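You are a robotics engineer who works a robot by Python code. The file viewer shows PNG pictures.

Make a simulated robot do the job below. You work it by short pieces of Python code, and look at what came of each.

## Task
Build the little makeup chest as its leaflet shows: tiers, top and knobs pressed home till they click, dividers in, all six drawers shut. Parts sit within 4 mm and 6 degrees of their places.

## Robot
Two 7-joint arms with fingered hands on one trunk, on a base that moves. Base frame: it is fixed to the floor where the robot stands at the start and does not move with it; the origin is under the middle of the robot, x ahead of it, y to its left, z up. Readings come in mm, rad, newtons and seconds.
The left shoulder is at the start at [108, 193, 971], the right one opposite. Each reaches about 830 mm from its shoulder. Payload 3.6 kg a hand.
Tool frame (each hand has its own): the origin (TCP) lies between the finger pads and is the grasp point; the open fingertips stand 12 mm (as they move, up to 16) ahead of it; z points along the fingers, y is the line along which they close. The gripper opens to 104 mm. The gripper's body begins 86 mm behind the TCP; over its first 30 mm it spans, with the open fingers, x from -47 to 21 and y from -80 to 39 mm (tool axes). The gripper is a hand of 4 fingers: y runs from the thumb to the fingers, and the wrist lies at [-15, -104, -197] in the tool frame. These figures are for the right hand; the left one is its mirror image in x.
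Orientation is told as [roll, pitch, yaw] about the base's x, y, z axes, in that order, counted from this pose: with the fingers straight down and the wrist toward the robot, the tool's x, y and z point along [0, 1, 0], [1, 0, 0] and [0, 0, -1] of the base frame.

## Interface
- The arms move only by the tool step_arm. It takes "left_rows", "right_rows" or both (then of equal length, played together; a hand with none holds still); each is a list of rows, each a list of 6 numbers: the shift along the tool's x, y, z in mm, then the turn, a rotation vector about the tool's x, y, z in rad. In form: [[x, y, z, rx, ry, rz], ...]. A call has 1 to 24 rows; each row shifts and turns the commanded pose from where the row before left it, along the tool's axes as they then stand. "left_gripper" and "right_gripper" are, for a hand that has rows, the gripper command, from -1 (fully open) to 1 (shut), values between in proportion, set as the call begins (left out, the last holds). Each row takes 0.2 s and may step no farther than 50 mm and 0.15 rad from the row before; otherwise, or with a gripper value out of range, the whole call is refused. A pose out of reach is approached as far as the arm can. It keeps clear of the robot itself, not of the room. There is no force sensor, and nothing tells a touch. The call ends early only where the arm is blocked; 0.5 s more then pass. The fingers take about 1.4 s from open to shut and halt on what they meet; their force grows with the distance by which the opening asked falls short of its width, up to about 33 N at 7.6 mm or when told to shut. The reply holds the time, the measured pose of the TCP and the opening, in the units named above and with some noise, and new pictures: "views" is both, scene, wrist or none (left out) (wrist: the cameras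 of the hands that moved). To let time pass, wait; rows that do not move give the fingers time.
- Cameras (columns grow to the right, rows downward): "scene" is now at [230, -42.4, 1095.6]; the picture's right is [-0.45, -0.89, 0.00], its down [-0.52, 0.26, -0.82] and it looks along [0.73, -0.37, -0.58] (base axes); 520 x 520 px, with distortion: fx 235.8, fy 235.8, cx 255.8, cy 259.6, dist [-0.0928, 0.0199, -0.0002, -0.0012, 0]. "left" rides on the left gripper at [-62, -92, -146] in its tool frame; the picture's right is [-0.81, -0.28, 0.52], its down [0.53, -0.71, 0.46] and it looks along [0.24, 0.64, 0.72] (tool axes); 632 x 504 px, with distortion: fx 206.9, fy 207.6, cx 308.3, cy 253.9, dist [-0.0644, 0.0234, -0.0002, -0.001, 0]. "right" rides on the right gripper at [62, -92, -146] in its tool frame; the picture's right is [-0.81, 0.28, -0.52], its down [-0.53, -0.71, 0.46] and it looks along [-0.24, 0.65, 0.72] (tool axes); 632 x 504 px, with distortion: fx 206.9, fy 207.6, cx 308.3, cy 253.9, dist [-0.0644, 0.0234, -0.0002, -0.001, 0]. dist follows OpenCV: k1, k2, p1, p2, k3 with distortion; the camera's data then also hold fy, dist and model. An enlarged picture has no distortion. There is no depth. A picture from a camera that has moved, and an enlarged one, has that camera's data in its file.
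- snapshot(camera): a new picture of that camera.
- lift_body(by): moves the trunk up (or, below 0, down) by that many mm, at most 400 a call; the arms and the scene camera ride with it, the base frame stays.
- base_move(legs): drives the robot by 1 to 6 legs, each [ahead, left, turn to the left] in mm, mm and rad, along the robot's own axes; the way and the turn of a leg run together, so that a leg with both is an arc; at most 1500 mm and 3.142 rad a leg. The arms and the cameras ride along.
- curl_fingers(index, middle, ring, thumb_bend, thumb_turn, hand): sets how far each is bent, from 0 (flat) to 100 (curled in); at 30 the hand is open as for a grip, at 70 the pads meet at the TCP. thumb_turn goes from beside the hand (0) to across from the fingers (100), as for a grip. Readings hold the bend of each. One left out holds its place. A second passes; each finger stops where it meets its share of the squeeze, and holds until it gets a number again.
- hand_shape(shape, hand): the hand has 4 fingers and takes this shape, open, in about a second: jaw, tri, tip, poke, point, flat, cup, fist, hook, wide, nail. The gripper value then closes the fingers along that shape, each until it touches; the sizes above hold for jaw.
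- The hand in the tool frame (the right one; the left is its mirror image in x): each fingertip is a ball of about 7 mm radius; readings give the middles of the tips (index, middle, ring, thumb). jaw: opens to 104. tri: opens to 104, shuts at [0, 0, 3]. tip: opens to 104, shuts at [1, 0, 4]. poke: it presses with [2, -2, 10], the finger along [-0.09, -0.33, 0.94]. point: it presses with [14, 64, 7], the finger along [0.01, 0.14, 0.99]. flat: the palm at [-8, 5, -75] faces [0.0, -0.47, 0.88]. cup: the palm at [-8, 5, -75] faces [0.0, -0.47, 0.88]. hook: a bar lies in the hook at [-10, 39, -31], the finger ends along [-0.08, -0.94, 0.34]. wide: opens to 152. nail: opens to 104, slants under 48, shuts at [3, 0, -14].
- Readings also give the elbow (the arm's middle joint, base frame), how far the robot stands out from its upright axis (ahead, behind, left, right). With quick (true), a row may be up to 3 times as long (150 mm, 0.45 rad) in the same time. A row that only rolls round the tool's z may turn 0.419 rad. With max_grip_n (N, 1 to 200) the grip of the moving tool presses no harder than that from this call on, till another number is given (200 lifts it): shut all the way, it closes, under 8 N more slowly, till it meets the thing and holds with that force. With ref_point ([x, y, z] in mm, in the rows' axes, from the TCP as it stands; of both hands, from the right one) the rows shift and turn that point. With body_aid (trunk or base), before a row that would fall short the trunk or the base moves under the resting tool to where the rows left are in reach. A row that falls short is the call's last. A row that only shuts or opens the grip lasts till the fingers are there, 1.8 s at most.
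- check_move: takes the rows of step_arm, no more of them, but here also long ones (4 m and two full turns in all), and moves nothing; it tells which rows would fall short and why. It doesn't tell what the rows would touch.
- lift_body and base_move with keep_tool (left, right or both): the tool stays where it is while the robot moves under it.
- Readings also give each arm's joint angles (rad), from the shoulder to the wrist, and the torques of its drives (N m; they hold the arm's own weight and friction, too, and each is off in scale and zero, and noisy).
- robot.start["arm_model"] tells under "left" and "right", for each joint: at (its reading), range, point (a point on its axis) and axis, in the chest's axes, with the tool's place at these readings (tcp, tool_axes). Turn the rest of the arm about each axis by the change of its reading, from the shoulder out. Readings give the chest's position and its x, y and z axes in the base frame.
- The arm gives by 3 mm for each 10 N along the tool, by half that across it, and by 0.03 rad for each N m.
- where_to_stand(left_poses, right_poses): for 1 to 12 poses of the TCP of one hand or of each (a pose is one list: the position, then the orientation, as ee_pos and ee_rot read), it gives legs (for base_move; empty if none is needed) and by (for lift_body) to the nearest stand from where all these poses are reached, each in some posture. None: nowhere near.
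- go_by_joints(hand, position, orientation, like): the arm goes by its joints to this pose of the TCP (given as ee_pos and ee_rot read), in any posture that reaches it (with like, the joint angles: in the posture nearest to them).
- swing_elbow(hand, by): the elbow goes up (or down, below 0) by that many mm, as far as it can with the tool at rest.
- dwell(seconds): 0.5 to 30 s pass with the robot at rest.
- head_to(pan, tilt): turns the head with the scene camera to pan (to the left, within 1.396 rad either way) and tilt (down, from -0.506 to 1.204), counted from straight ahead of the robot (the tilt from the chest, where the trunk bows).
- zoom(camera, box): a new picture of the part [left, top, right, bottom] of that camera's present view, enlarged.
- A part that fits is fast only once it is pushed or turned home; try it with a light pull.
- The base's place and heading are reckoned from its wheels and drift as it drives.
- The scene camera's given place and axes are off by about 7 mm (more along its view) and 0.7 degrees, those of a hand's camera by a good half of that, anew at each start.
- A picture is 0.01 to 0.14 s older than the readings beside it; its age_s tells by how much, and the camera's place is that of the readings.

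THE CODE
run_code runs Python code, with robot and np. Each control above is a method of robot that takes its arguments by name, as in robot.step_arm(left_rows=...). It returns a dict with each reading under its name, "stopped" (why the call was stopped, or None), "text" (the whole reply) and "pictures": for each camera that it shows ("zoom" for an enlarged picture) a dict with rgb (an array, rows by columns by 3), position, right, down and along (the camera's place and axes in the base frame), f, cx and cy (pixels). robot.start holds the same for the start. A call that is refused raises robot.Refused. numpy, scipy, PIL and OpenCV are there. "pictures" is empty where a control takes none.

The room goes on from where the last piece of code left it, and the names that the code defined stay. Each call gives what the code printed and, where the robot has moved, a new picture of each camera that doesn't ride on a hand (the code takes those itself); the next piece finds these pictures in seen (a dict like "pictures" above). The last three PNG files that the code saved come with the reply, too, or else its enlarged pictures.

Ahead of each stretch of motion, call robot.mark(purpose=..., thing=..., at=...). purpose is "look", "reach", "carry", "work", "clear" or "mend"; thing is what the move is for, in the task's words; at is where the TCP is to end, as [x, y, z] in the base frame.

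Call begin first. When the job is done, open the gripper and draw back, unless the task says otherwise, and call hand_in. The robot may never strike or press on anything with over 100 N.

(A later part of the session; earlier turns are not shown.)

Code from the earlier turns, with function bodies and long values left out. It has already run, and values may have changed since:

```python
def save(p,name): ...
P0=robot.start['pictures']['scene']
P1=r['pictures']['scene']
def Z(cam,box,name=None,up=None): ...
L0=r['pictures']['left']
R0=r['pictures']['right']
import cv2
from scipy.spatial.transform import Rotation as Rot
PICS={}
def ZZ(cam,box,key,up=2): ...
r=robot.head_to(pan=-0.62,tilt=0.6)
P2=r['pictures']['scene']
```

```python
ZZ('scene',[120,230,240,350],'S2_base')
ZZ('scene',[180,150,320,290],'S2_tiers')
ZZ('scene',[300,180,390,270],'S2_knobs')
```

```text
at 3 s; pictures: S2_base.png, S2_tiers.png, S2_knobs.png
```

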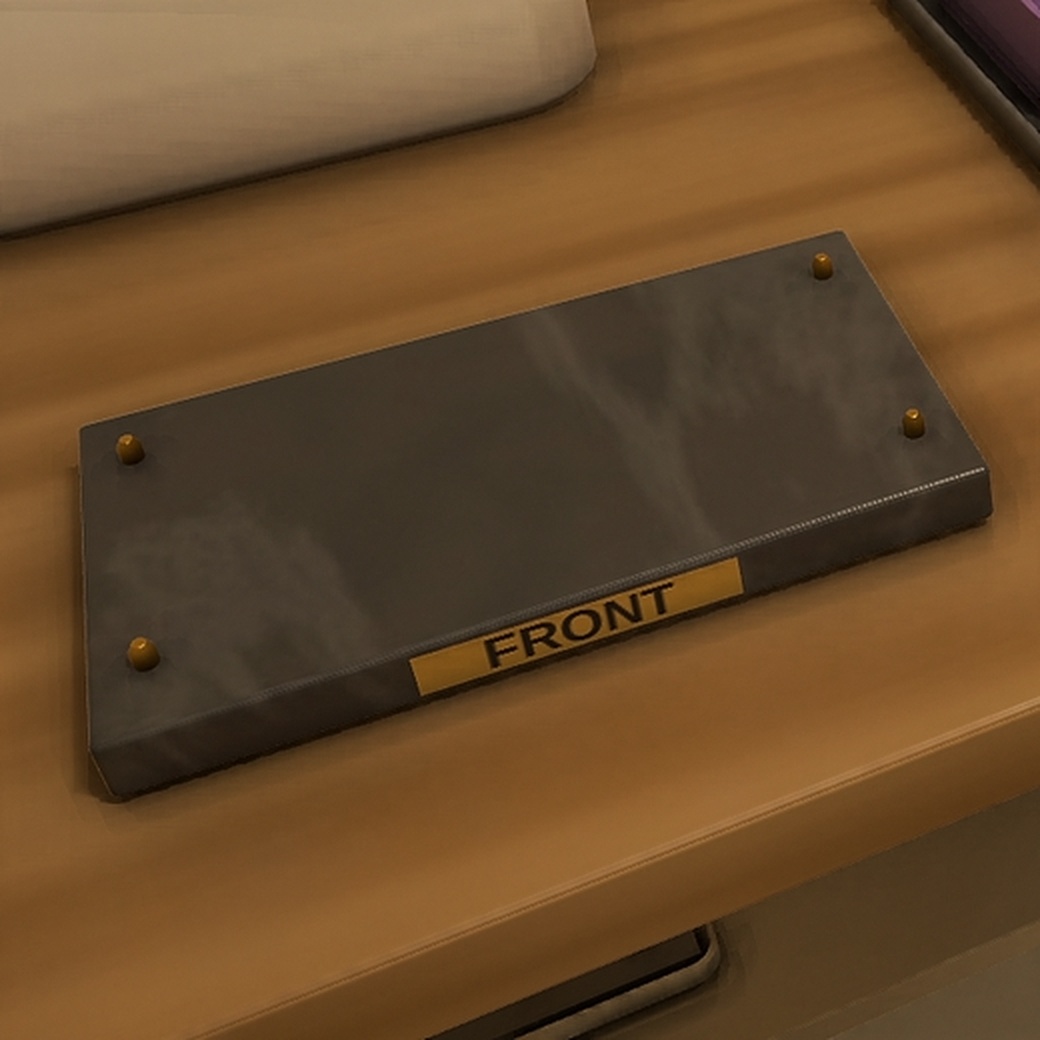

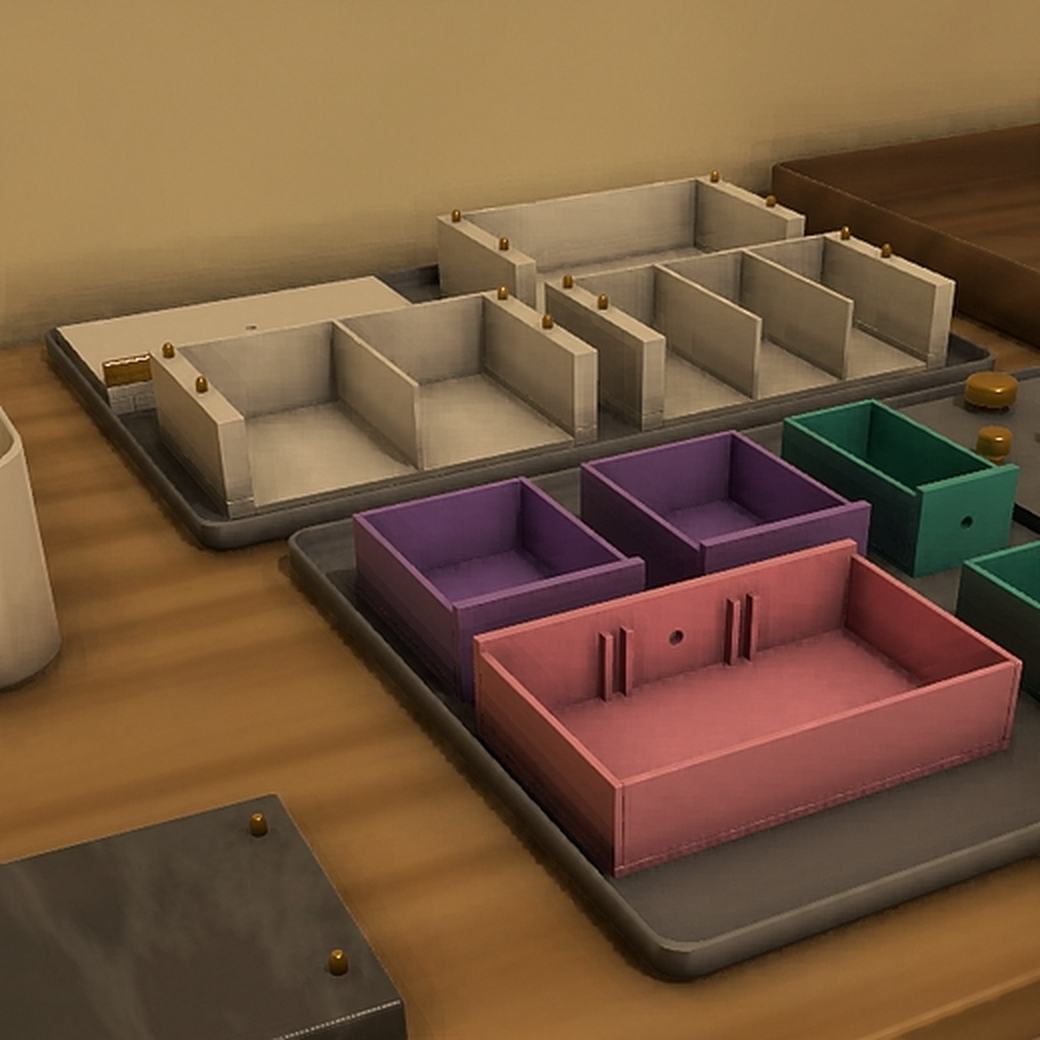

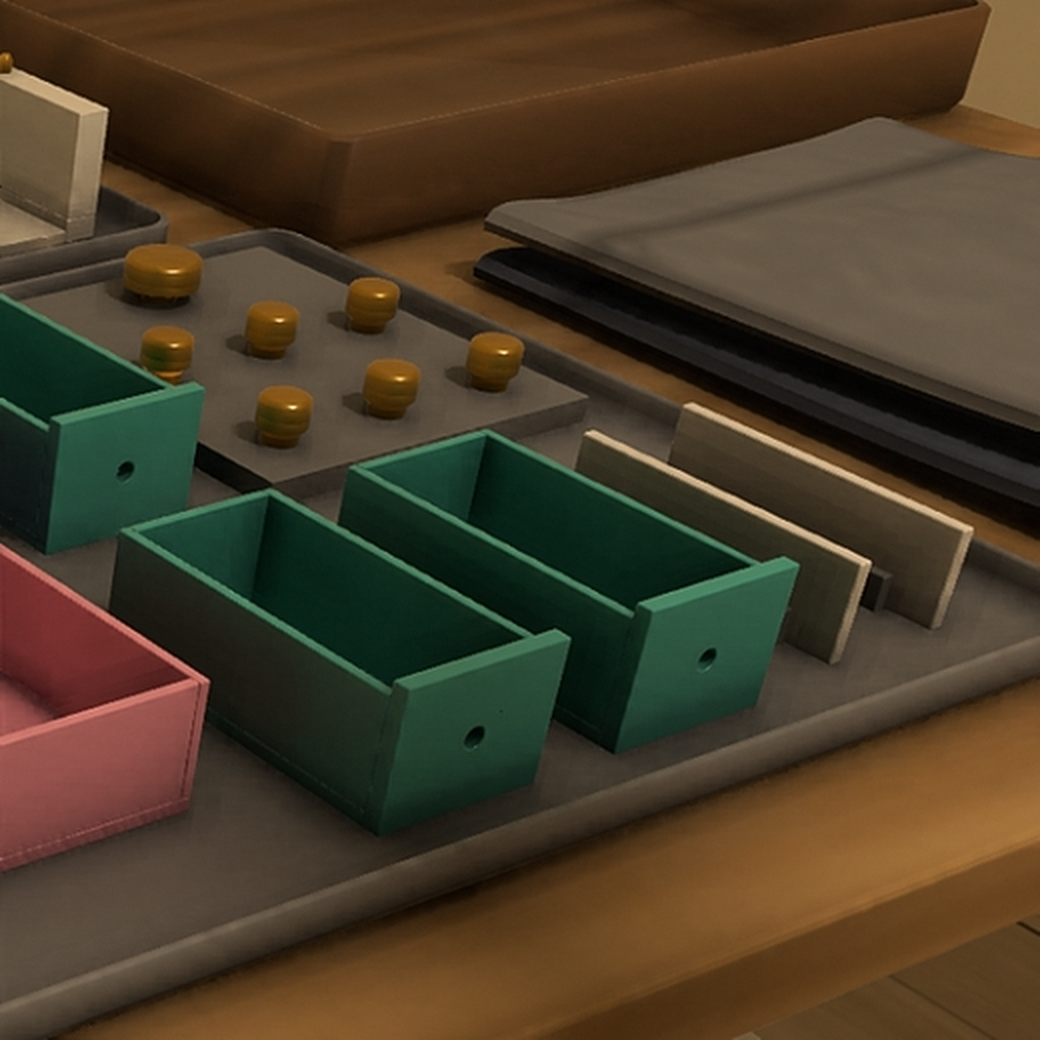

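```python
from scipy.optimize import least_squares
np.set_printoptions(precision=2,suppress=True,linewidth=160)
CAL={c:np.zeros(6) for c in ('scene','left','right')}
def campose(p,cal=None):
    cal=CAL[p['cam']] if cal is None else cal
    R=np.array([p['right'],p['down'],p['along']],float).T
    u,s,vt=np.linalg.svd(R); R=u@vt
    return np.array(p['position'],float)+R@cal[:3], R@Rot.from_rotvec(cal[3:]).as_matrix()
def proj(p,X,cal=None):
    c,R=campose(p,cal); q=(np.atleast_2d(X)-c)@R
    x=q[:,0]/q[:,2]; y=q[:,1]/q[:,2]
    if 'dist' in p:
        k1,k2,p1,p2,k3=p['dist']; r2=x*x+y*y; d=1+k1*r2+k2*r2*r2
        x,y=x*d+2*p1*x*y+p2*(r2+2*x*x), y*d+p1*(r2+2*y*y)+2*p2*x*y
    uv=np.stack([p['f']*x+p['cx'],p.get('fy',p['f'])*y+p['cy']],1)
    up=p.get('up',1) or 1
    uv=(uv+0.5)*up-0.5
    return uv if np.ndim(X)>1 else uv[0]
def ray(p,uv,cal=None):
    c,R=campose(p,cal); up=p.get('up',1) or 1
    u=(np.array(uv,float)+0.5)/up-0.5
    if 'dist' in p:
        K=np.array([[p['f'],0,p['cx']],[0,p['fy'],p['cy']],[0,0,1]])
        x,y=cv2.undistortPoints(u.reshape(1,1,2),K,np.array(p['dist']))[0,0]
    else: x,y=(u[0]-p['cx'])/p['f'],(u[1]-p['cy'])/p.get('fy',p['f'])
    d=R@np.array([x,y,1]); return c,d/np.linalg.norm(d)
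def onz(key,uv,z):
    c,d=ray(PICS[key],uv); return c+d*(z-c[2])/d[2]
def onplane(key,uv,p0,n):
    c,d=ray(PICS[key],uv); n=np.array(n,float); return c+d*((np.array(p0)-c)@n)/(d@n)
def tri(obs):
    A=np.zeros((3,3));b=np.zeros(3);rs=[]
    for k,uv in obs:
        c,d=ray(PICS[k],uv); M=np.eye(3)-np.outer(d,d); A+=M;b+=M@c; rs.append((c,M))
    X=np.linalg.solve(A,b); return X,[round(float(np.linalg.norm(M@(X-c))),2) for c,M in rs]
OBS={}
def add(key,**pts):
    for n,uv in pts.items(): OBS.setdefault(n,{})[key]=uv
add('L_base',bBL=(246,467),bBR=(807,219),bFR=(940,430),bFL=(300,672),cBL=(210,444),cBR=(823,167),cFR=(1035,487),cFL=(289,755))
add('R_base',bFL=(256,277),bBL=(532,248),bBR=(1019,662),bFR=(817,739),cFL=(141,281),cBL=(566,237),cBR=(1091,688),cFR=(791,812))
add('S1_base',bBL=(168,235),bBR=(848,451),bFR=(915,653),bFL=(135,371),cBL=(134,209),cBR=(874,438),cFR=(987,762),cFL=(78,420))
add('S2_base',bBL=(126,438),bBR=(822,257),bFR=(912,412),bFL=(140,641),cBL=(79,430),cBR=(843,231),cFR=(988,467),cFL=(92,752))
add('L_tiers',t2BL=(210,686),t2FL=(252,726),t2BR=(599,423),t2FR=(671,450),t3BL=(694,358),t3FL=(753,376),t3BR=(1213,6),t1BL=(517,304),t1FL=(591,325),t1BR=(933,4),t1FR=(1048,4),tophole=(281,587),pinkhole=(898,942),topFR=(412,442))
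add('R_tiers',t2BL=(338,167),t2FL=(282,201),t2BR=(682,481),t2FR=(644,527),t3BL=(752,544),t3FL=(727,581),t1BL=(831,428),t1FL=(797,479),t1BR=(1109,687),t1FR=(1090,748),tophole=(533,304),pinkhole=(107,750),topFR=(723,412),topFL=(415,128))
add('S2_tiers',t2BL=(168,344),t2FL=(201,377),t2BR=(502,288),t2FR=(547,314),t3BL=(568,276),t3FL=(602,296),t3BR=(845,228),t3FR=(886,245),t1BL=(456,210),t1FL=(503,238),t1BR=(715,172),t1FR=(771,197),tophole=(251,327),pinkhole=(676,637),topFR=(373,277),topFL=(55,327),g3hole=(966,521))
add('L_tiers',topFL=(90,665))
add('L_tray',g3hole=(1060,153),pkNR=(1190,441),pkNL=(491,749),pkFL=(293,567),pkFR=(846,281))
add('R_tray',g3hole=(926,566),g1hole=(746,762),g2hole=(907,885),pkNR=(679,598),pkNL=(314,308),pkFL=(481,194),pkFR=(796,454))
add('S2_tiers',pkNR=(1022,663),pkNL=(615,787),pkFL=(474,636),pkFR=(849,540))
add('S2_knobs',g3hole=(125,470),g1hole=(474,737),g2hole=(707,659))
for n,o in OBS.items():
    if len(o)>1: print(n,*tri(o.items()))
```

```text
bBL [651.29 -58.57 809.15] [9.67, 3.39, 5.34, 5.19]
bBR [ 622.91 -222.16  809.57] [9.91, 1.64, 5.16, 5.94]
bFR [ 553.51 -210.14  808.59] [9.97, 1.51, 5.34, 5.78]
bFL [582.11 -46.29 807.95] [10.17, 3.27, 5.5, 5.47]
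cBL [672.06 -50.68 802.08] [9.78, 3.13, 5.74, 5.34]
cBR [ 639.04 -236.24  803.53] [9.69, 1.83, 5.25, 5.85]
cFR [ 533.21 -218.11  801.66] [9.92, 1.26, 5.16, 5.89]
cFL [565.74 -32.18 799.86] [10.63, 2.47, 6.09, 5.49]
t2BL [ 935.39 -339.79  840.71] [6.73, 1.7, 6.7]
t2FL [ 890.07 -333.97  839.84] [6.86, 1.92, 6.79]
t2BR [ 912.44 -503.33  841.5 ] [6.58, 1.11, 7.11]
t2FR [ 865.74 -497.03  841.86] [6.73, 1.41, 7.18]
t3BL [ 906.31 -537.67  842.57] [6.86, 1.09, 7.49]
t3FL [ 872.47 -533.51  841.97] [6.69, 1.18, 7.3]
t3BR [ 902.09 -721.7   834.45] [6.32, 6.32]
t1BL [1031.08 -553.01  844.66] [6.67, 0.83, 7.13]
t1FL [ 975.41 -546.51  843.36] [6.51, 1.4, 6.94]
t1BR [1006.04 -713.92  846.33] [6.57, 0.89, 7.33]
t1FR [ 949.69 -707.1   845.45] [6.45, 1.04, 7.42]
tophole [1027.76 -423.73  806.85] [6.81, 1.27, 6.97]
pinkhole [ 638.37 -392.2   806.96] [6.89, 0.96, 7.65]
topFR [1062.77 -517.35  807.27] [6.31, 0.44, 6.71]
topFL [1088.9  -342.92  806.47] [1.84, 6.03, 6.26]
g3hole [ 638.44 -541.24  811.72] [5.45, 9.29, 1.95, 5.51]
pkNR [ 537.55 -455.77  821.48] [6.57, 1.29, 7.57]
pkNL [ 559.15 -305.67  818.89] [6.74, 0.88, 7.27]
pkFL [ 653.63 -317.4   823.61] [7.3, 0.9, 7.62]
pkFR [ 631.93 -468.05  825.94] [6.22, 1.07, 7.07]
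g1hole [ 494.19 -501.41  816.2 ] [2.85, 2.85]
g2hole [ 484.44 -570.5   818.05] [3.35, 3.35]
at 3 s; pictures: none, as the robot has not moved
```

```python
def BA(names=None,sig=1.5,extra=None,verbose=True):
    names=[n for n,o in OBS.items() if len(o)>1] if names is None else names
    cams=['scene','left','right']
    X0=[tri(OBS[n].items())[0] for n in names]
    x0=np.concatenate([np.concatenate([CAL[c] for c in cams]),np.ravel(X0)])
    pri={'scene':[5,5,9,.009,.009,.009],'left':[3,3,5,.005,.005,.005],'right':[3,3,5,.005,.005,.005]}
    def f(x):
        cal={c:x[6*i:6*i+6] for i,c in enumerate(cams)}; X=x[18:].reshape(-1,3); r=[]
        for c in cams: r.append(cal[c]/pri[c])
        for n,P in zip(names,X):
            for k,uv in OBS[n].items():
                r.append((proj(PICS[k],P,cal[PICS[k]['cam']])-uv)/sig)
        if extra: r.append(np.ravel(extra(dict(zip(names,X)))))
        return np.concatenate(r)
    s=least_squares(f,x0,loss='soft_l1',f_scale=2,x_scale='jac')
    for i,c in enumerate(cams): CAL[c]=s.x[6*i:6*i+6]; print(c,CAL[c][:3],np.degrees(CAL[c][3:]))
    PT=dict(zip(names,s.x[18:].reshape(-1,3)))
    if verbose:
        for n in names: print(n,PT[n],[ (k,np.round(proj(PICS[k],PT[n])-uv,1).tolist()) for k,uv in OBS[n].items()])
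    return PT
def ex(P):
    r=[]
    for g in (['bBL','bBR','bFR','bFL'],['cBL','cBR','cFR','cFL'],['t1BL','t1FL','t1BR','t1FR','t2BL','t2FL','t2BR','t2FR','t3BL','t3FL']):
        z=np.array([P[n][2] for n in g]); r+=list((z-z.mean())/0.5)
    return r
PT=BA(extra=ex)
for a,b in [('bBL','bBR'),('bFL','bFR'),('bBL','bFL'),('bBR','bFR'),('cBL','cBR'),('cFL','cFR'),('cBL','cFL'),('t1BL','t1BR'),('t2BL','t2BR'),('t1BL','t1FL'),('t2BL','t2FL'),('t3BL','t3FL'),('pkNL','pkNR'),('pkFL','pkFR'),('pkFL','pkNL')]:
    d=PT[b]-PT[a]; print(a,b,round(np.linalg.norm(d),1),round(np.degrees(np.arctan2(d[1],d[0])),2))
```

```text
scene [-6.01 -2.54  2.91] [-0.32 -0.37  0.26]
left [ 7.37  0.56 -2.13] [-0.18 -0.14 -0.32]
right [ 0.8  -0.23 -3.69] [-0.15 -0.2   0.39]
bBL [653.82 -54.45 806.57] [('L_base', [-0.6, 0.2]), ('R_base', [0.5, -0.3]), ('S1_base', [0.8, 0.4]), ('S2_base', [-0.2, 0.6])]
bBR [ 625.73 -219.1   806.46] [('L_base', [0.4, -0.2]), ('R_base', [-0.6, 0.8]), ('S1_base', [0.3, -0.2]), ('S2_base', [-1.1, -0.5])]
bFR [ 555.27 -206.93  806.51] [('L_base', [0.1, -1.1]), ('R_base', [-0.5, -0.2]), ('S1_base', [-0.0, 0.3]), ('S2_base', [-0.1, 0.4])]
bFL [583.14 -42.46 806.65] [('L_base', [0.1, 1.0]), ('R_base', [1.5, -0.8]), ('S1_base', [1.4, 0.6]), ('S2_base', [-1.2, 0.9])]
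cBL [675.   -46.34 799.18] [('L_base', [-0.1, -0.6]), ('R_base', [-1.3, 0.4]), ('S1_base', [-1.0, -0.1]), ('S2_base', [0.9, -1.3])]
cBR [ 642.49 -233.39  799.74] [('L_base', [-0.4, -0.7]), ('R_base', [0.0, 0.6]), ('S1_base', [-0.3, 1.3]), ('S2_base', [-0.4, -0.1])]
cFR [ 534.84 -214.91  799.64] [('L_base', [-0.1, 0.0]), ('R_base', [0.4, 0.1]), ('S1_base', [0.3, -0.3]), ('S2_base', [-0.2, 1.0])]
cFL [566.41 -28.25 799.09] [('L_base', [0.8, 1.9]), ('R_base', [-0.8, 1.0]), ('S1_base', [-1.4, -4.0]), ('S2_base', [1.0, -1.8])]
t2BL [ 941.46 -339.22  837.32] [('L_tiers', [0.3, 0.2]), ('R_tiers', [0.2, 0.0]), ('S2_tiers', [-0.4, 0.1])]
t2FL [ 894.45 -333.1   837.16] [('L_tiers', [0.6, 0.0]), ('R_tiers', [0.3, -1.0]), ('S2_tiers', [0.0, 0.7])]
t2BR [ 919.78 -504.56  837.03] [('L_tiers', [0.4, -0.0]), ('R_tiers', [-0.3, -0.5]), ('S2_tiers', [0.1, -0.8])]
t2FR [ 872.59 -498.21  837.28] [('L_tiers', [0.3, 0.3]), ('R_tiers', [0.6, -0.8]), ('S2_tiers', [0.1, 1.0])]
t3BL [ 914.99 -539.86  837.24] [('L_tiers', [0.6, 0.1]), ('R_tiers', [0.0, -0.0]), ('S2_tiers', [-0.9, -0.3])]
t3FL [ 879.83 -535.21  837.15] [('L_tiers', [0.4, 0.2]), ('R_tiers', [0.2, -0.7]), ('S2_tiers', [-0.0, 0.0])]
t3BR [ 893.15 -705.72  837.41] [('L_tiers', [-0.3, 0.2]), ('S2_tiers', [0.9, -0.4])]
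t1BL [1045.16 -557.13  837.47] [('L_tiers', [-0.1, -0.5]), ('R_tiers', [-0.1, 1.0]), ('S2_tiers', [-1.1, 0.5])]
t1FL [ 986.16 -549.59  837.3 ] [('L_tiers', [0.3, 0.8]), ('R_tiers', [0.9, -0.7]), ('S2_tiers', [0.3, 0.4])]
t1BR [1022.66 -722.71  837.4 ] [('L_tiers', [-0.5, -0.7]), ('R_tiers', [-0.8, 1.5]), ('S2_tiers', [-0.5, -0.2])]
t1FR [ 963.56 -714.78  837.43] [('L_tiers', [-0.1, 0.7]), ('R_tiers', [0.3, 0.8]), ('S2_tiers', [-0.0, -1.1])]
tophole [1037.84 -424.49  801.32] [('L_tiers', [0.6, -0.3]), ('R_tiers', [0.0, -0.1]), ('S2_tiers', [-0.6, 0.4])]
pinkhole [ 639.65 -390.38  806.05] [('L_tiers', [-0.1, -0.1]), ('R_tiers', [-0.2, 0.3]), ('S2_tiers', [-0.0, -0.3])]
topFR [1075.95 -520.14  800.33] [('L_tiers', [-0.7, -1.6]), ('R_tiers', [-1.3, 1.0]), ('S2_tiers', [-0.1, -0.1])]
topFL [1099.64 -342.77  801.22] [('R_tiers', [0.6, -0.5]), ('S2_tiers', [0.5, 0.0]), ('L_tiers', [-0.1, 0.9])]
g3hole [ 645.37 -541.89  806.15] [('S2_tiers', [-0.0, 0.9]), ('L_tray', [0.3, 0.2]), ('R_tray', [0.5, -0.5]), ('S2_knobs', [-0.3, -0.2])]
pkNR [ 539.47 -454.37  820.03] [('L_tray', [0.1, 0.8]), ('R_tray', [0.9, -0.6]), ('S2_tiers', [0.2, -0.2])]
pkNL [ 558.76 -303.26  820.3 ] [('L_tray', [-0.7, 0.5]), ('R_tray', [0.4, -0.6]), ('S2_tiers', [1.4, 0.0])]
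pkFL [ 654.01 -315.33  823.62] [('L_tray', [0.7, -1.8]), ('R_tray', [-0.5, -0.4]), ('S2_tiers', [-0.6, 1.7])]
pkFR [ 634.05 -467.04  823.95] [('L_tray', [-1.2, -0.8]), ('R_tray', [-1.1, 0.6]), ('S2_tiers', [2.2, -0.3])]
g1hole [ 504.5  -503.53  805.63] [('R_tray', [0.1, -0.3]), ('S2_knobs', [0.1, 0.2])]
g2hole [ 495.68 -576.45  805.29] [('R_tray', [-0.2, 0.4]), ('S2_knobs', [-0.2, -0.2])]
bBL bBR 167.0 -99.68
bFL bFR 166.8 -99.62
bBL bFL 71.7 170.38
bBR bFR 71.5 170.2
cBL cBR 189.9 -99.86
cFL cFR 189.3 -99.6
cBL cFL 110.1 170.54
t1BL t1BR 167.1 -97.74
t2BL t2BR 166.8 -97.47
t1BL t1FL 59.5 172.71
t2BL t2FL 47.4 172.59
t3BL t3FL 35.5 172.47
pkNL pkNR 152.3 -97.28
pkFL pkFR 153.0 -97.5
pkFL pkNL 96.1 172.78
at 3 s; pictures: none, as the robot has not moved
```

```python
def T(*obs):
    X,r=tri(obs); return X
def show(n,*obs):
    X,r=tri(obs); print(n,X,r); PT[n]=X; return X
show('baseFRbot',('R_base',(795,854)),('S2_base',(992,517)),('L_base',(1037,516)))
show('baseFLbot',('S2_base',(116,800)),('L_base',(309,772)),('R_base',(157,338)))
# tier 2
show('t2 FLtop out',('L_tiers',(279,782)),('R_tiers',(215,233)),('S2_tiers',(216,423)))
show('t2 FLtop in',('L_tiers',(302,765)),('R_tiers',(241,256)),('S2_tiers',(245,419)))
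show('t2 FLbot out',('L_tiers',(298,864)),('R_tiers',(164,337)),('S2_tiers',(228,517)))
show('t2 FRtop out',('L_tiers',(749,483)),('R_tiers',(618,591)),('S2_tiers',(597,349)))
show('t2 FRtop in',('L_tiers',(716,504)),('R_tiers',(593,569)),('S2_tiers',(575,354)))
show('t2 FRbot out',('L_tiers',(739,600)),('R_tiers',(548,675)),('S2_tiers',(596,441)))
show('t2 BLtop out',('L_tiers',(190,697)),('S2_tiers',(149,353)))
show('t2 BRtop out',('R_tiers',(697,490)),('S2_tiers',(505,292)))
show('t2 inner BR top',('L_tiers',(568,443)),('S2_tiers',(484,297)))
show('t2 inner BR floor',('L_tiers',(568,538)),('S2_tiers',(484,370)))
show('t2 inner BL top',('R_tiers',(359,189)),('S2_tiers',(180,350)))
show('t2 div front top',('L_tiers',(499,641)),('R_tiers',(422,413)),('S2_tiers',(418,384)))
show('t2 div front bot',('L_tiers',(504,735)),('R_tiers',(366,500)),('S2_tiers',(420,468)))
show('t2 div back top',('L_tiers',(385,568)),('R_tiers',(516,332)),('S2_tiers',(337,320)))
show('t1 FLtop out',('L_tiers',(610,362)),('R_tiers',(743,524)),('S2_tiers',(515,264)))
show('t1 BLtop out',('L_tiers',(491,322)),('R_tiers',(823,422)),('S2_tiers',(438,217)))
show('t1 FRtop out',('L_tiers',(1114,15)),('S2_tiers',(804,216)))
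show('t3 FLtop out',('L_tiers',(823,433)),('R_tiers',(669,639)),('S2_tiers',(643,341)))
# purple
show('p1 BL',('L_tray',(136,416)),('R_tray',(635,109)),('S2_tiers',(353,516)))
show('p1 BR',('L_tray',(329,303)),('R_tray',(763,221)),('S2_tiers',(524,478)))
show('p1 FL',('L_tray',(272,531)),('R_tray',(517,180)),('S2_tiers',(457,610)))
show('p1 FR',('L_tray',(507,403)),('R_tray',(671,310)),('S2_tiers',(645,563)))
show('p2 BL',('L_tray',(401,259)),('R_tray',(808,262)),('S2_tiers',(580,464)))
show('p2 BR',('L_tray',(630,126)),('R_tray',(932,369)),('S2_tiers',(735,431)))
show('p2 FL',('L_tray',(595,355)),('R_tray',(718,351)),('S2_tiers',(705,546)))
show('p2 FR',('L_tray',(881,203)),('R_tray',(861,467)),('S2_tiers',(871,505)))
show('pink NLbot',('L_tray',(478,811)),('R_tray',(296,372)),('S2_tiers',(615,878)))
show('pink NRbot',('L_tray',(1114,542)),('R_tray',(646,643)),('S2_tiers',(1007,749)))
show('g3 BL',('L_tray',(714,75)),('R_tray',(973,403)),('S2_tiers',(782,418)))
show('g3 BR',('R_tray',(1049,466)),('S2_tiers',(873,400)))
show('g3 FL',('L_tray',(980,151)),('R_tray',(908,507)),('S2_tiers',(921,493)))
show('g3 FR',('L_tray',(1204,30)),('S2_tiers',(1018,467)))
show('g3 FLbot',('L_tray',(934,263)),('R_tray',(865,552)),('S2_tiers',(915,577)))
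show('g1 BL',('L_tray',(1065,264)),('R_tray',(821,547)),('S2_knobs',(119,532)))
show('g1 FL',('R_tray',(718,698)),('S2_knobs',(408,688)))
show('g1 FR',('R_tray',(826,781)),('S2_knobs',(571,637)))
show('g1 FLbot',('R_tray',(676,745)),('S2_knobs',(381,836)))
show('g2 FL',('R_tray',(882,824)),('S2_knobs',(650,612)))
```

```text
baseFRbot [ 535.44 -215.34  783.91] [0.73, 0.13, 0.62]
baseFLbot [566.75 -28.08 784.39] [0.29, 0.03, 0.26]
t2 FLtop out [ 859.94 -322.99  830.23] [0.47, 0.11, 0.51]
t2 FLtop in [ 858.78 -334.16  830.13] [0.73, 0.16, 0.87]
t2 FLbot out [ 860.29 -323.17  788.12] [0.64, 0.2, 0.6]
t2 FRtop out [ 836.37 -500.14  830.51] [0.71, 0.24, 0.48]
t2 FRtop in [ 837.54 -488.76  830.54] [0.47, 0.25, 0.24]
t2 FRbot out [ 836.15 -499.65  787.25] [0.41, 0.45, 0.14]
t2 BLtop out [ 960.15 -336.92  828.36] [0.26, 0.26]
t2 BRtop out [ 931.19 -513.16  831.32] [1.2, 1.2]
t2 inner BR top [ 938.48 -505.26  827.13] [0.58, 0.58]
t2 inner BR floor [ 932.09 -499.81  792.97] [0.49, 0.49]
t2 inner BL top [ 951.21 -348.42  830.66] [0.76, 0.76]
t2 div front top [ 847.04 -411.44  831.4 ] [0.63, 0.67, 0.64]
t2 div front bot [ 847.67 -411.    791.88] [1.18, 0.76, 0.44]
t2 div back top [ 940.73 -423.86  831.48] [0.59, 0.18, 0.61]
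t1 FLtop out [ 959.43 -539.53  828.73] [3.93, 7.37, 3.46]
t1 BLtop out [1061.05 -555.29  830.88] [0.49, 0.47, 0.38]
t1 FRtop out [ 937.94 -716.79  831.64] [0.17, 0.17]
t3 FLtop out [ 833.96 -524.65  830.03] [0.27, 0.44, 0.24]
p1 BL [ 769.06 -334.38  819.8 ] [0.55, 0.93, 0.42]
p1 BR [ 758.46 -406.67  820.39] [0.29, 0.63, 0.37]
p1 FL [ 672.83 -321.17  824.  ] [0.55, 0.45, 0.24]
p1 FR [ 665.54 -396.29  822.36] [0.24, 0.15, 0.31]
p2 BL [ 756.54 -433.11  819.62] [0.17, 0.25, 0.32]
p2 BR [ 746.51 -506.66  819.57] [0.2, 0.12, 0.09]
p2 FL [ 661.25 -420.46  823.5 ] [0.27, 0.78, 0.58]
p2 FR [ 651.63 -493.73  824.02] [0.11, 0.06, 0.09]
pink NLbot [ 558.95 -303.62  787.48] [0.53, 0.35, 0.58]
pink NRbot [ 540.35 -455.08  786.52] [0.57, 0.93, 0.47]
g3 BL [ 743.54 -531.1   820.28] [0.41, 0.21, 0.61]
g3 BR [ 737.73 -577.83  820.33] [0.65, 0.65]
g3 FL [ 650.24 -519.32  822.27] [0.51, 0.19, 0.39]
g3 FR [ 642.15 -564.47  824.77] [0.05, 0.05]
g3 FLbot [ 648.53 -519.    788.01] [0.82, 1.43, 0.7]
g1 BL [ 602.89 -493.23  819.24] [0.19, 0.11, 0.18]
g1 FL [ 508.3  -481.29  823.26] [0.58, 0.58]
g1 FR [ 501.68 -527.44  824.01] [0.16, 0.16]
g1 FLbot [ 508.49 -482.19  786.23] [0.49, 0.49]
g2 FL [ 499.   -552.26  823.6 ] [0.07, 0.07]
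at 3 s; pictures: none, as the robot has not moved
```

```python
for k,p,c in (('P0',P0,'scene'),('P1',P1,'scene'),('P2',P2,'scene'),('L0',L0,'left'),('R0',R0,'right')):
    p['cam']=c; p['up']=1; PICS[k]=p
print('table edge',onz('S2_base',(190,1036),784),onz('S2_base',(1036,700),784),onz('S2_knobs',(1036,795),784),onz('P1',(152,268),784),onz('P2',(472,218),784))
print('legs',onz('P0',(415,368),0),onz('P0',(85,502),0),onz('P2',(385,353),0),onz('P1',(207,414),0))
show('shelfFL',('P0',(97,428)),('P1',(236,373)),('R0',(89,187)))
show('shelfFR',('P0',(388,333)),('P2',(356,323)))
print('wheel',onz('R0',(44,402),60),onz('R0',(25,365),150),onz('L0',(515,488),150),onz('L0',(455,498),60))
for hand in ('right',):
  for poses in ([[1048,-640,812,0,0,-0.13]],[[1048,-640,812,0,0,-0.13],[652,-138,830,0,0,-0.17]],[[1048,-640,812,0,-0.3,-0.13],[652,-138,830,0,-0.3,-0.17]]):
    r=robot.where_to_stand(right_poses=poses); print(r['text'])
print(robot.where_to_stand(right_poses=[[1048,-640,812,0,0,-0.13]],left_poses=[[652,-138,830,0,0,-0.17]])['text'])
Z('right',[0,330,200,504],'a.png')
Z('left',[420,380,632,504],'b.png')
Z('scene',[395,60,520,215],'c.png',2)
```

```text
table edge [501.96 -27.46 784.  ] [ 480.67 -193.17  784.  ] [ 433.65 -618.65  784.  ] [572.24 470.18 784.  ] [  366.46 -1054.21   784.  ]
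legs [  410.   -1010.63     0.  ] [595.53 445.21   0.  ] [  407.98 -1012.87     0.  ] [596.29 440.76   0.  ]
shelfFL [810.76 401.76  35.34] [1.66, 2.68, 2.27]
shelfFR [ 517.14 -777.03  308.32] [0.41, 0.41]
wheel [  90.93 -140.68   60.  ] [162.74 -56.12 150.  ] [ 125.75 -102.18  150.  ] [102.19  77.52  60.  ]
legs: [[375.0, -300.0, 0.0]]
by: 0.0
legs: [[375.0, -300.0, 0.0], [0.0, 0.0, 0.262]]
by: 100.0
legs: [[300.0, -300.0, 0.0], [0.0, 0.0, 0.524]]
by: 0.0
legs: [[300.0, -375.0, 0.0], [0.0, 0.0, 0.524]]
by: 0.0
at 3 s; pictures: scene, a.png, b.png, c.png
```

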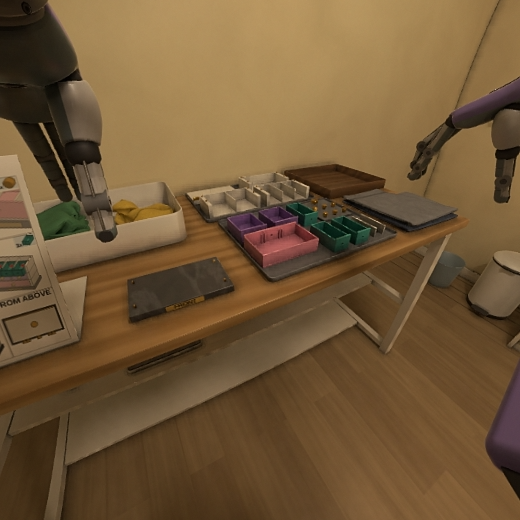

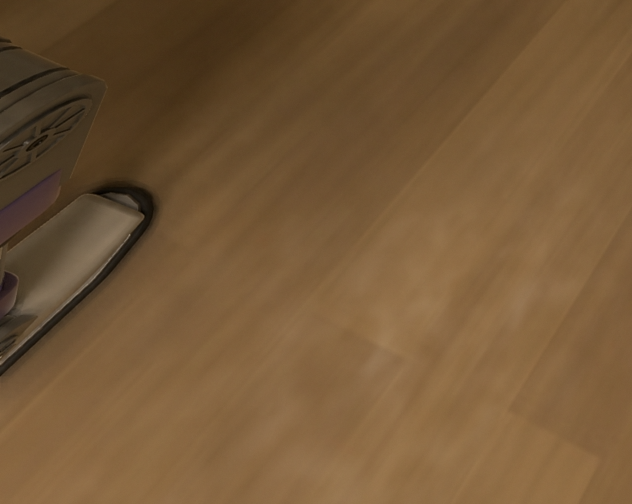

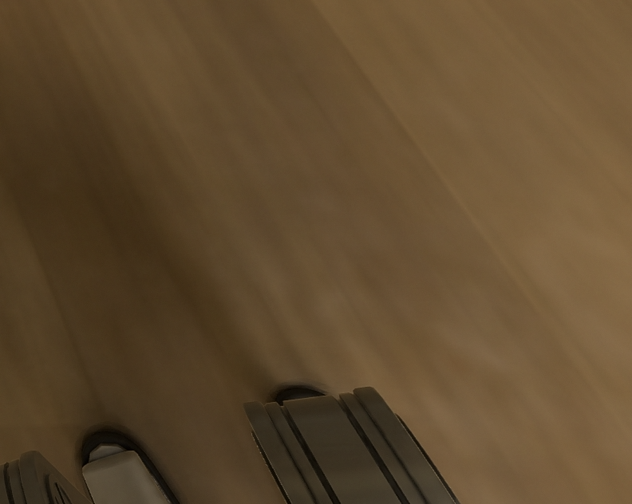

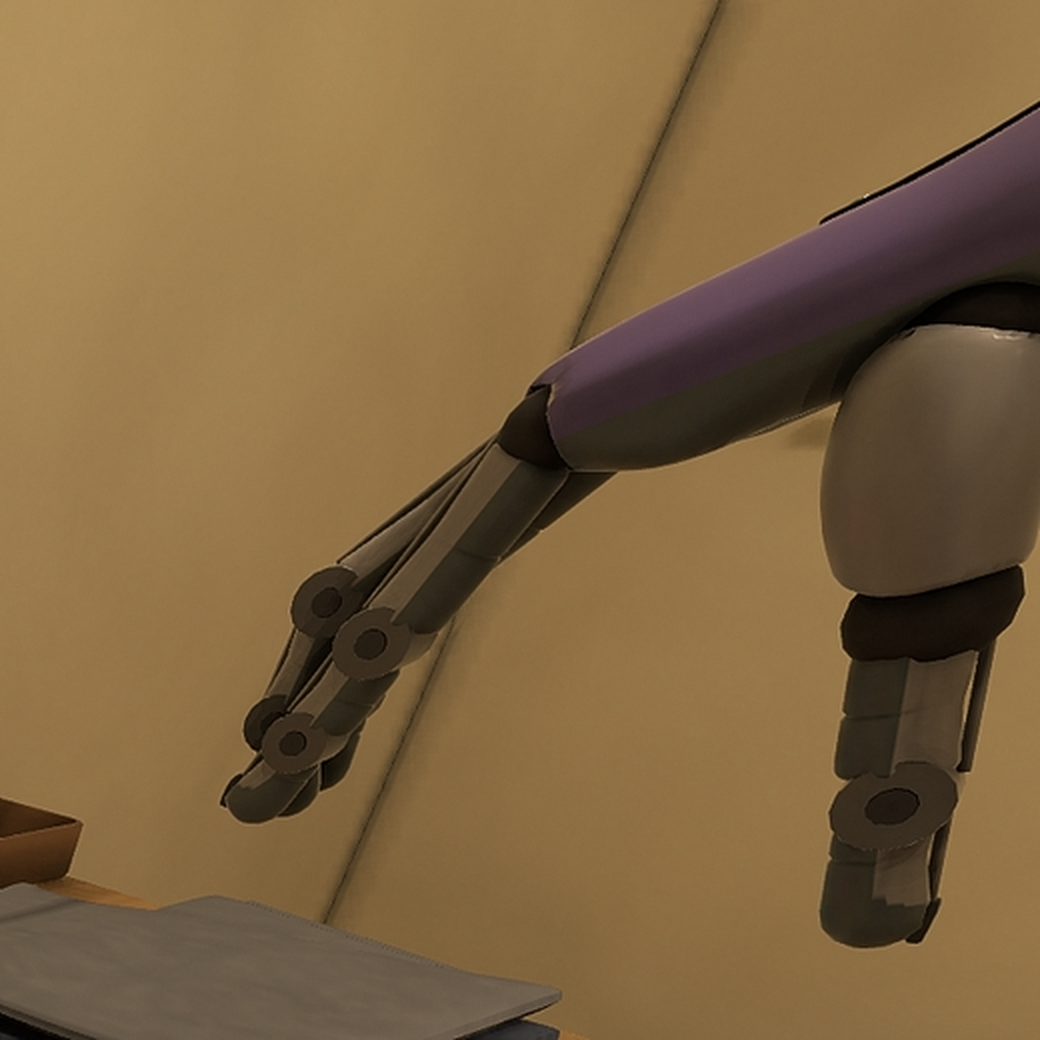

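```python
import time
ZZ('right',[0,330,200,504],'R_knee',1); ZZ('left',[420,380,632,504],'L_knee',1)
show('knee',('R_knee',(105,82)),('L_knee',(374,390)))
show('toe',('R_knee',(150,197)),('L_knee',(300,387)))
print('table back',onz('L_tiers',(0,733),784),onz('L_tiers',(75,680),784),onz('R_tiers',(270,10),784),onz('R_tiers',(395,125),784),onz('S2_tiers',(0,350),784))
print('tray far',onz('L_tiers',(84,672),795),onz('R_tiers',(770,450),795),onz('S2_tiers',(46,333),795))
show('handleL',('P0',(160,352)),('P2',(129,371)),('P1',(315,355)))
show('handleR',('P0',(230,335)),('P2',(201,345)),('P1',(389,386)))
show('leafletBR',('P0',(120,318)),('P2',(78,340)),('P1',(325,313)))
show('leafletTR',('P0',(82,142)),('P2',(17,156)),('P1',(368,155)))
show('binFRtop',('P0',(222,205)),('P2',(182,211)))
AM=robot.start['arm_model']
RANGE={h:np.array(AM[h]['range']) for h in AM}
def fk(h,q,full=False):
    m=AM[h]; R=np.eye(3); t=np.zeros(3); pts=[]; axs=[]
    for i in range(7):
        a=np.array(m['axis'][i]); a=a/np.linalg.norm(a); p=np.array(m['point'][i])
        pts.append(R@p+t); axs.append(R@a)
        Ri=Rot.from_rotvec(a*(q[i]-m['at'][i])).as_matrix()
        t=t+R@(p-Ri@p); R=R@Ri
    P=R@np.array(m['tcp'])+t; Rt=R@np.array(m['tool_axes']).T
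    return (P,Rt,np.array(pts),np.array(axs)) if full else (P,Rt)
R0m=np.array([[0,1,0],[1,0,0],[0,0,-1.]]).T
def rpy2R(rpy): return Rot.from_euler('xyz',rpy).as_matrix()@R0m
def R2rpy(R): return Rot.from_matrix(R@R0m.T).as_euler('xyz')
LAST=r=robot.snapshot(camera='scene')
print(r['text'])
```

```text
knee [ 193.03 -149.06  430.88] [0.82, 0.82]
toe [  84.84 -110.5   -21.49] [1.1, 1.1]
table back [1138.15 -293.41  784.  ] [1131.57 -342.49  784.  ] [1139.07 -260.9   784.  ] [1129.77 -331.93  784.  ] [1132.72 -321.57  784.  ]
tray far [1110.65 -342.18  795.  ] [1091.03 -549.95  795.  ] [1111.84 -341.18  795.  ]
handleL [795.95  58.87 378.61] [1.04, 1.59, 1.64]
handleR [ 729.95 -176.57  417.88] [2.68, 2.83, 3.37]
leafletBR [562.69  51.98 799.89] [1.3, 0.95, 0.48]
leafletTR [ 720.1    34.31 1045.48] [0.29, 1.08, 0.96]
binFRtop [ 948.7  -266.3   794.56] [2.8, 2.8]
taken
at 3 s; pictures: R_knee.png, L_knee.png
```

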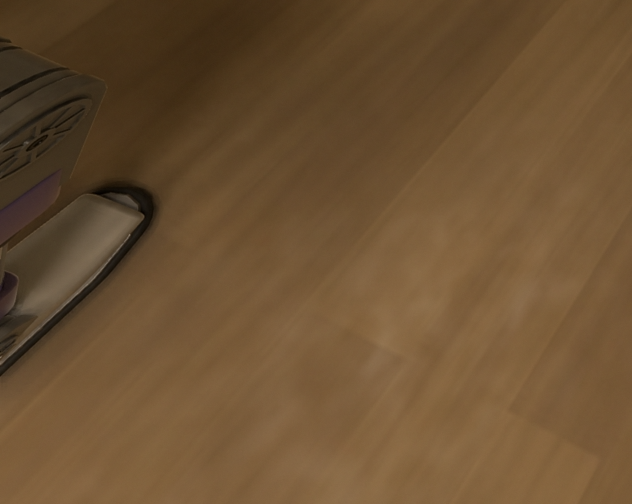

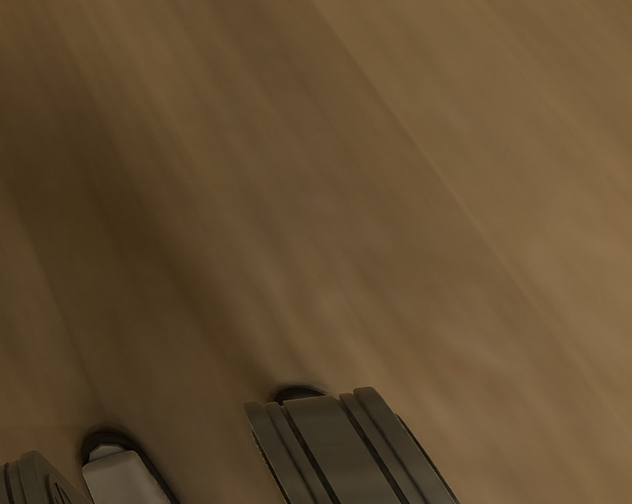

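```python
def ik(h,P,R,q0,iters=80,qpref=None):
    q=np.array(q0,float); lo,hi=RANGE[h][:,0]+0.02,RANGE[h][:,1]-0.02
    for it in range(iters):
        p,Rt,pts,axs=fk(h,q,True)
        e=np.concatenate([(P-p)/300,Rot.from_matrix(R@Rt.T).as_rotvec()])
        if np.linalg.norm(e)<1e-3 and (qpref is None or it>25): return q,True
        J=np.vstack([np.cross(axs,p-pts).T/300,axs.T])
        free=np.ones(7,bool)
        for _ in range(3):
            Jf=J*free; Jp=Jf.T@np.linalg.inv(Jf@Jf.T+1e-3*np.eye(6)); dq=Jp@e
            if qpref is not None and it<25: dq+=(np.diag(free*1.)-Jp@Jf)@(qpref-q)*0.3
            bad=((q<=lo+1e-6)&(dq<0))|((q>=hi-1e-6)&(dq>0))
            if not (bad&free).any(): break
            free&=~bad
        n=np.abs(dq).max()
        if n>0.3: dq*=0.3/n
        q=np.clip(q+dq,lo,hi)
    return q,False
def chestT(x,y,hd,cp=(92.4,0,982.7),pitch=0.6885):
    Rz=Rot.from_euler('z',hd).as_matrix()
    return np.array([x,y,0])+Rz@np.array(cp), Rz@Rot.from_euler('y',pitch).as_matrix()
rng=np.random.default_rng(0)
def sols(h,pos,rpy,ch,n=12,R=None):
    c,Rc=ch; P=Rc.T@(np.array(pos,float)-c); R=Rc.T@(rpy2R(rpy) if R is None else R); out=[]
    for i in range(n):
        q0=RANGE[h][:,0]+(RANGE[h][:,1]-RANGE[h][:,0])*rng.uniform(.15,.85,7)
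        q,ok=ik(h,P,R,q0,60)
        if ok:
            m=np.minimum(q-RANGE[h][:,0],RANGE[h][:,1]-q).min(); el=c+Rc@fk(h,q,True)[2][3]
            out.append((m,q,el))
    out.sort(key=lambda t:-t[0]); return out
def rep(name,h,pos,rpy,ch,R=None,k=3):
    s=sols(h,pos,rpy,ch,R=R); print(name,len(s),[(round(m,2),np.round(q,1).tolist(),np.round(e).tolist()) for m,q,e in s[:k]])
t0=time.time()
for st in [(300,-450,0),(330,-450,0),(330,-400,0.2),(320,-450,0.35)]:
    ch=chestT(*st); print(st)
    rep(' t1 pick','right',[1049,-643,812],[0,0,-0.135],ch,k=2)
    rep(' t1 place','right',[652,-139,830],[0,0,-0.17],ch,k=2)
print(time.time()-t0)
for st in [(300,-450),(330,-450),(280,-480)]:
    print(st,robot.where_to_stand(right_poses=[[1049-st[0],-643-st[1],812,0,0,-0.135]])['text'])
```

```text
(300, -450, 0)
 t1 pick 5 [(np.float64(0.57), [2.1, 0.5, -1.2, 1.1, -2.2, 1.3, -2.4], [692.0, -773.0, 948.0]), (np.float64(0.35), [1.8, -0.1, 0.1, 1.1, -0.2, -1.6, 0.0], [699.0, -629.0, 855.0])]
 t1 place 0 []
(330, -450, 0)
 t1 pick 8 [(np.float64(0.55), [2.0, 0.6, -1.0, 1.3, 0.8, -1.5, 0.7], [710.0, -788.0, 917.0]), (np.float64(0.46), [1.9, 0.5, -0.8, 1.3, 0.6, -1.5, 0.6], [712.0, -769.0, 888.0])]
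 t1 place 0 []
(330, -400, 0.2)
 t1 pick 9 [(np.float64(0.7), [2.1, 1.1, -1.2, 1.5, 1.0, -1.3, 0.8], [698.0, -786.0, 953.0]), (np.float64(0.67), [2.0, 1.0, -1.1, 1.5, 1.0, -1.3, 0.8], [699.0, -784.0, 942.0])]
 t1 place 1 [(np.float64(0.03), [2.6, -0.4, -1.6, 1.7, 1.4, -1.9, 2.4], [704.0, -376.0, 1063.0])]
(320, -450, 0.35)
 t1 pick 11 [(np.float64(0.6), [1.9, 1.2, -1.0, 1.6, -2.2, 1.4, -2.3], [715.0, -806.0, 935.0]), (np.float64(0.6), [-0.4, 2.0, 1.0, 1.6, 1.2, -1.1, 1.0], [707.0, -810.0, 1027.0])]
 t1 place 2 [(np.float64(0.03), [2.5, -0.3, -1.6, 1.6, 1.4, -2.0, 2.3], [704.0, -379.0, 1040.0]), (np.float64(0.02), [2.5, -0.3, -1.6, 1.6, 1.3, -2.0, 2.3], [705.0, -379.0, 1038.0])]
8.582557201385498
(300, -450) legs: [[75.0, 0.0, 0.0]]
by: 0.0
(330, -450) legs: [[75.0, 0.0, 0.0]]
by: 0.0
(280, -480) legs: [[75.0, 0.0, 0.0]]
by: 0.0
at 3 s; pictures: scene
```

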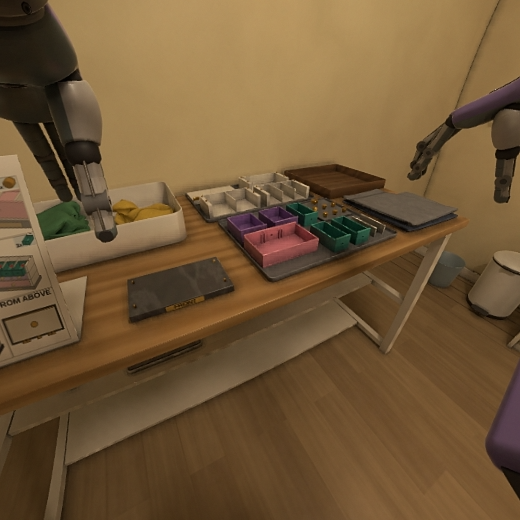

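```python
S=dict(robot.start)
def upd(r):
    global S
    for k,v in r.items():
        if k not in('pictures','text'): S[k]=v
    return r
def pose(h): return np.array(S[h+'_ee_pos'],float), rpy2R(S[h+'_ee_rot'])
def rows_from(p,R,poses):
    rows=[]
    for p2,R2 in poses:
        rows.append(list(R.T@(p2-p))+list(Rot.from_matrix(R.T@R2).as_rotvec())); p,R=p2,R2
    return [[float(x) for x in r] for r in rows]
def chk(h,poses,start=None):
    p,R=start or pose(h)
    r=robot.check_move(**{h+'_rows':rows_from(p,R,[(np.array(a,float),b if np.ndim(b)==2 else rpy2R(b)) for a,b in poses])}); return r
for X in (700,730,760,790):
    r=chk('right',[([450,-300,1000],[0,0,0]),([X,-193,900],[0,0,-0.135]),([X,-193,812],[0,0,-0.135])]); print(X,r['text'])
print({k:v for k,v in r.items() if k!='pictures'})
```

```text
700 right hand would fall short: row 1, 2, 3 (row 1: joint 2, 7 at its end (1 is at the shoulder); short by 125.0 mm and 0.0 rad; another posture of the arm reaches the last pose; with body_aid the robot looks for a place from which the rows are in reach)
right fingertips at the last pose, as now bent (base frame): [[758.0, -196.0, 808.0], [757.0, -213.0, 807.0], [754.0, -229.0, 811.0], [641.0, -186.0, 809.0]]
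730 right hand would fall short: row 1, 2, 3 (row 1: joint 2, 7 at its end (1 is at the shoulder); short by 125.0 mm and 0.0 rad; another posture of the arm reaches the last pose; with body_aid the robot looks for a place from which the rows are in reach)
right fingertips at the last pose, as now bent (base frame): [[788.0, -196.0, 808.0], [787.0, -213.0, 807.0], [784.0, -229.0, 811.0], [671.0, -186.0, 809.0]]
760 right hand would fall short: row 1, 2, 3 (row 1: joint 2, 7 at its end (1 is at the shoulder); short by 125.0 mm and 0.0 rad; another posture of the arm reaches the last pose; with body_aid the robot looks for a place from which the rows are in reach)
right fingertips at the last pose, as now bent (base frame): [[818.0, -196.0, 808.0], [817.0, -213.0, 807.0], [814.0, -229.0, 811.0], [701.0, -186.0, 809.0]]
790 right hand would fall short: row 1, 2, 3 (row 1: joint 2, 7 at its end (1 is at the shoulder); short by 125.0 mm and 0.0 rad; another posture of the arm reaches the last pose; with body_aid the robot looks for a place from which the rows are in reach)
right fingertips at the last pose, as now bent (base frame): [[848.0, -196.0, 808.0], [847.0, -213.0, 807.0], [844.0, -229.0, 811.0], [731.0, -186.0, 809.0]]
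{'stopped': None, 'text': 'right hand would fall short: row 1, 2, 3 (row 1: joint 2, 7 at its end (1 is at the shoulder); short by 125.0 mm and 0.0 rad; another posture of the arm reaches the last pose; with body_aid the robot looks for a place from which the rows are in reach)\nright fingertips at the last pose, as now bent (base frame): [[848.0, -196.0, 808.0], [847.0, -213.0, 807.0], [844.0, -229.0, 811.0], [731.0, -186.0, 809.0]]', 'right hand would fall short': 'row 1, 2, 3 (row 1: joint 2, 7 at its end (1 is at the shoulder); short by 125.0 mm and 0.0 rad; another posture of the arm reaches the last pose; with body_aid the robot looks for a place from which the rows are in reach)', 'right fingertips at the last pose, as now bent (base frame)': [[848.0, -196.0, 808.0], [847.0, -213.0, 807.0], [844.0, -229.0, 811.0], [731.0, -186.0, 809.0]]}
at 3 s; pictures: scene
```

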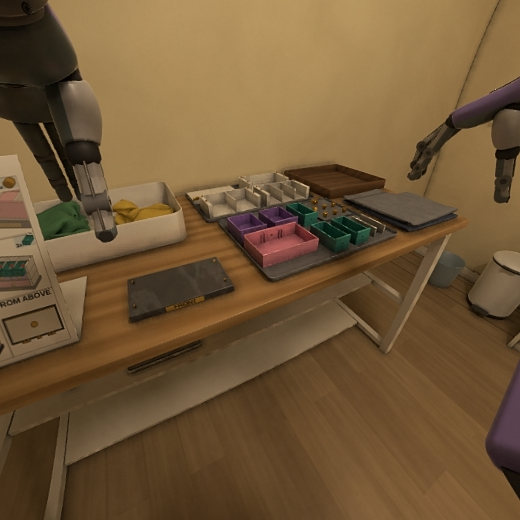

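```python
robot.mark(purpose='reach',thing='bottom tier',at=[1049,-643,812])
r=upd(robot.lift_body(by=120)); print(r['text'])
```

```text
t: 5.3
left_ee_pos: [482.3, -46.6, 1137.4]
left_ee_rot: [0.001, 0.007, 0.0]
left_finger_gap: 103.8
left_shape: jaw
left_bend: [30.0, 30.0, 30.0, 30.0, 97.0]
left_fingertips: [[-7.2, 58.1, 3.2], [10.4, 58.9, 3.9], [27.8, 60.1, 0.0], [0.2, -59.3, 2.4]]
left_joint angles: [2.445, 0.173, -1.08, 1.674, 1.243, -2.009, 1.344]
left_joint torques: [17.68, 1.18, 4.9, -0.49, -0.56, 0.17, 0.17]
left_elbow: [376.8, 221.3, 1193.7]
right_ee_pos: [330.9, -478.2, 1122.2]
right_ee_rot: [0.003, -0.003, -0.002]
right_finger_gap: 103.8
right_shape: jaw
right_bend: [30.0, 30.0, 30.0, 30.0, 97.0]
right_fingertips: [[5.7, 57.9, 2.7], [-11.4, 59.1, 4.4], [-27.9, 59.1, -0.2], [-0.9, -60.0, 2.2]]
right_joint angles: [1.183, 2.557, -0.656, 1.868, -0.536, 0.929, 2.724]
right_joint torques: [0.14, 8.94, 5.52, -4.71, 0.33, -0.6, 0.0]
right_elbow: [-40.5, -380.0, 1308.6]
trunk travel left (down, up): [-320.0, 216.0]
robot x, y, heading: [1.1, 2.7, 0.005]
stands out: [559.0, 280.0, 286.0, 550.0]
chest position: [67.1, -0.3, 1099.9]
chest axes: [[0.8362, 0.0, -0.5484], [0.0, 1.0, 0.0], [0.5484, 0.0001, 0.8362]]
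head pan, tilt: [-0.621, 0.602]
at 5 s; pictures: scene
```

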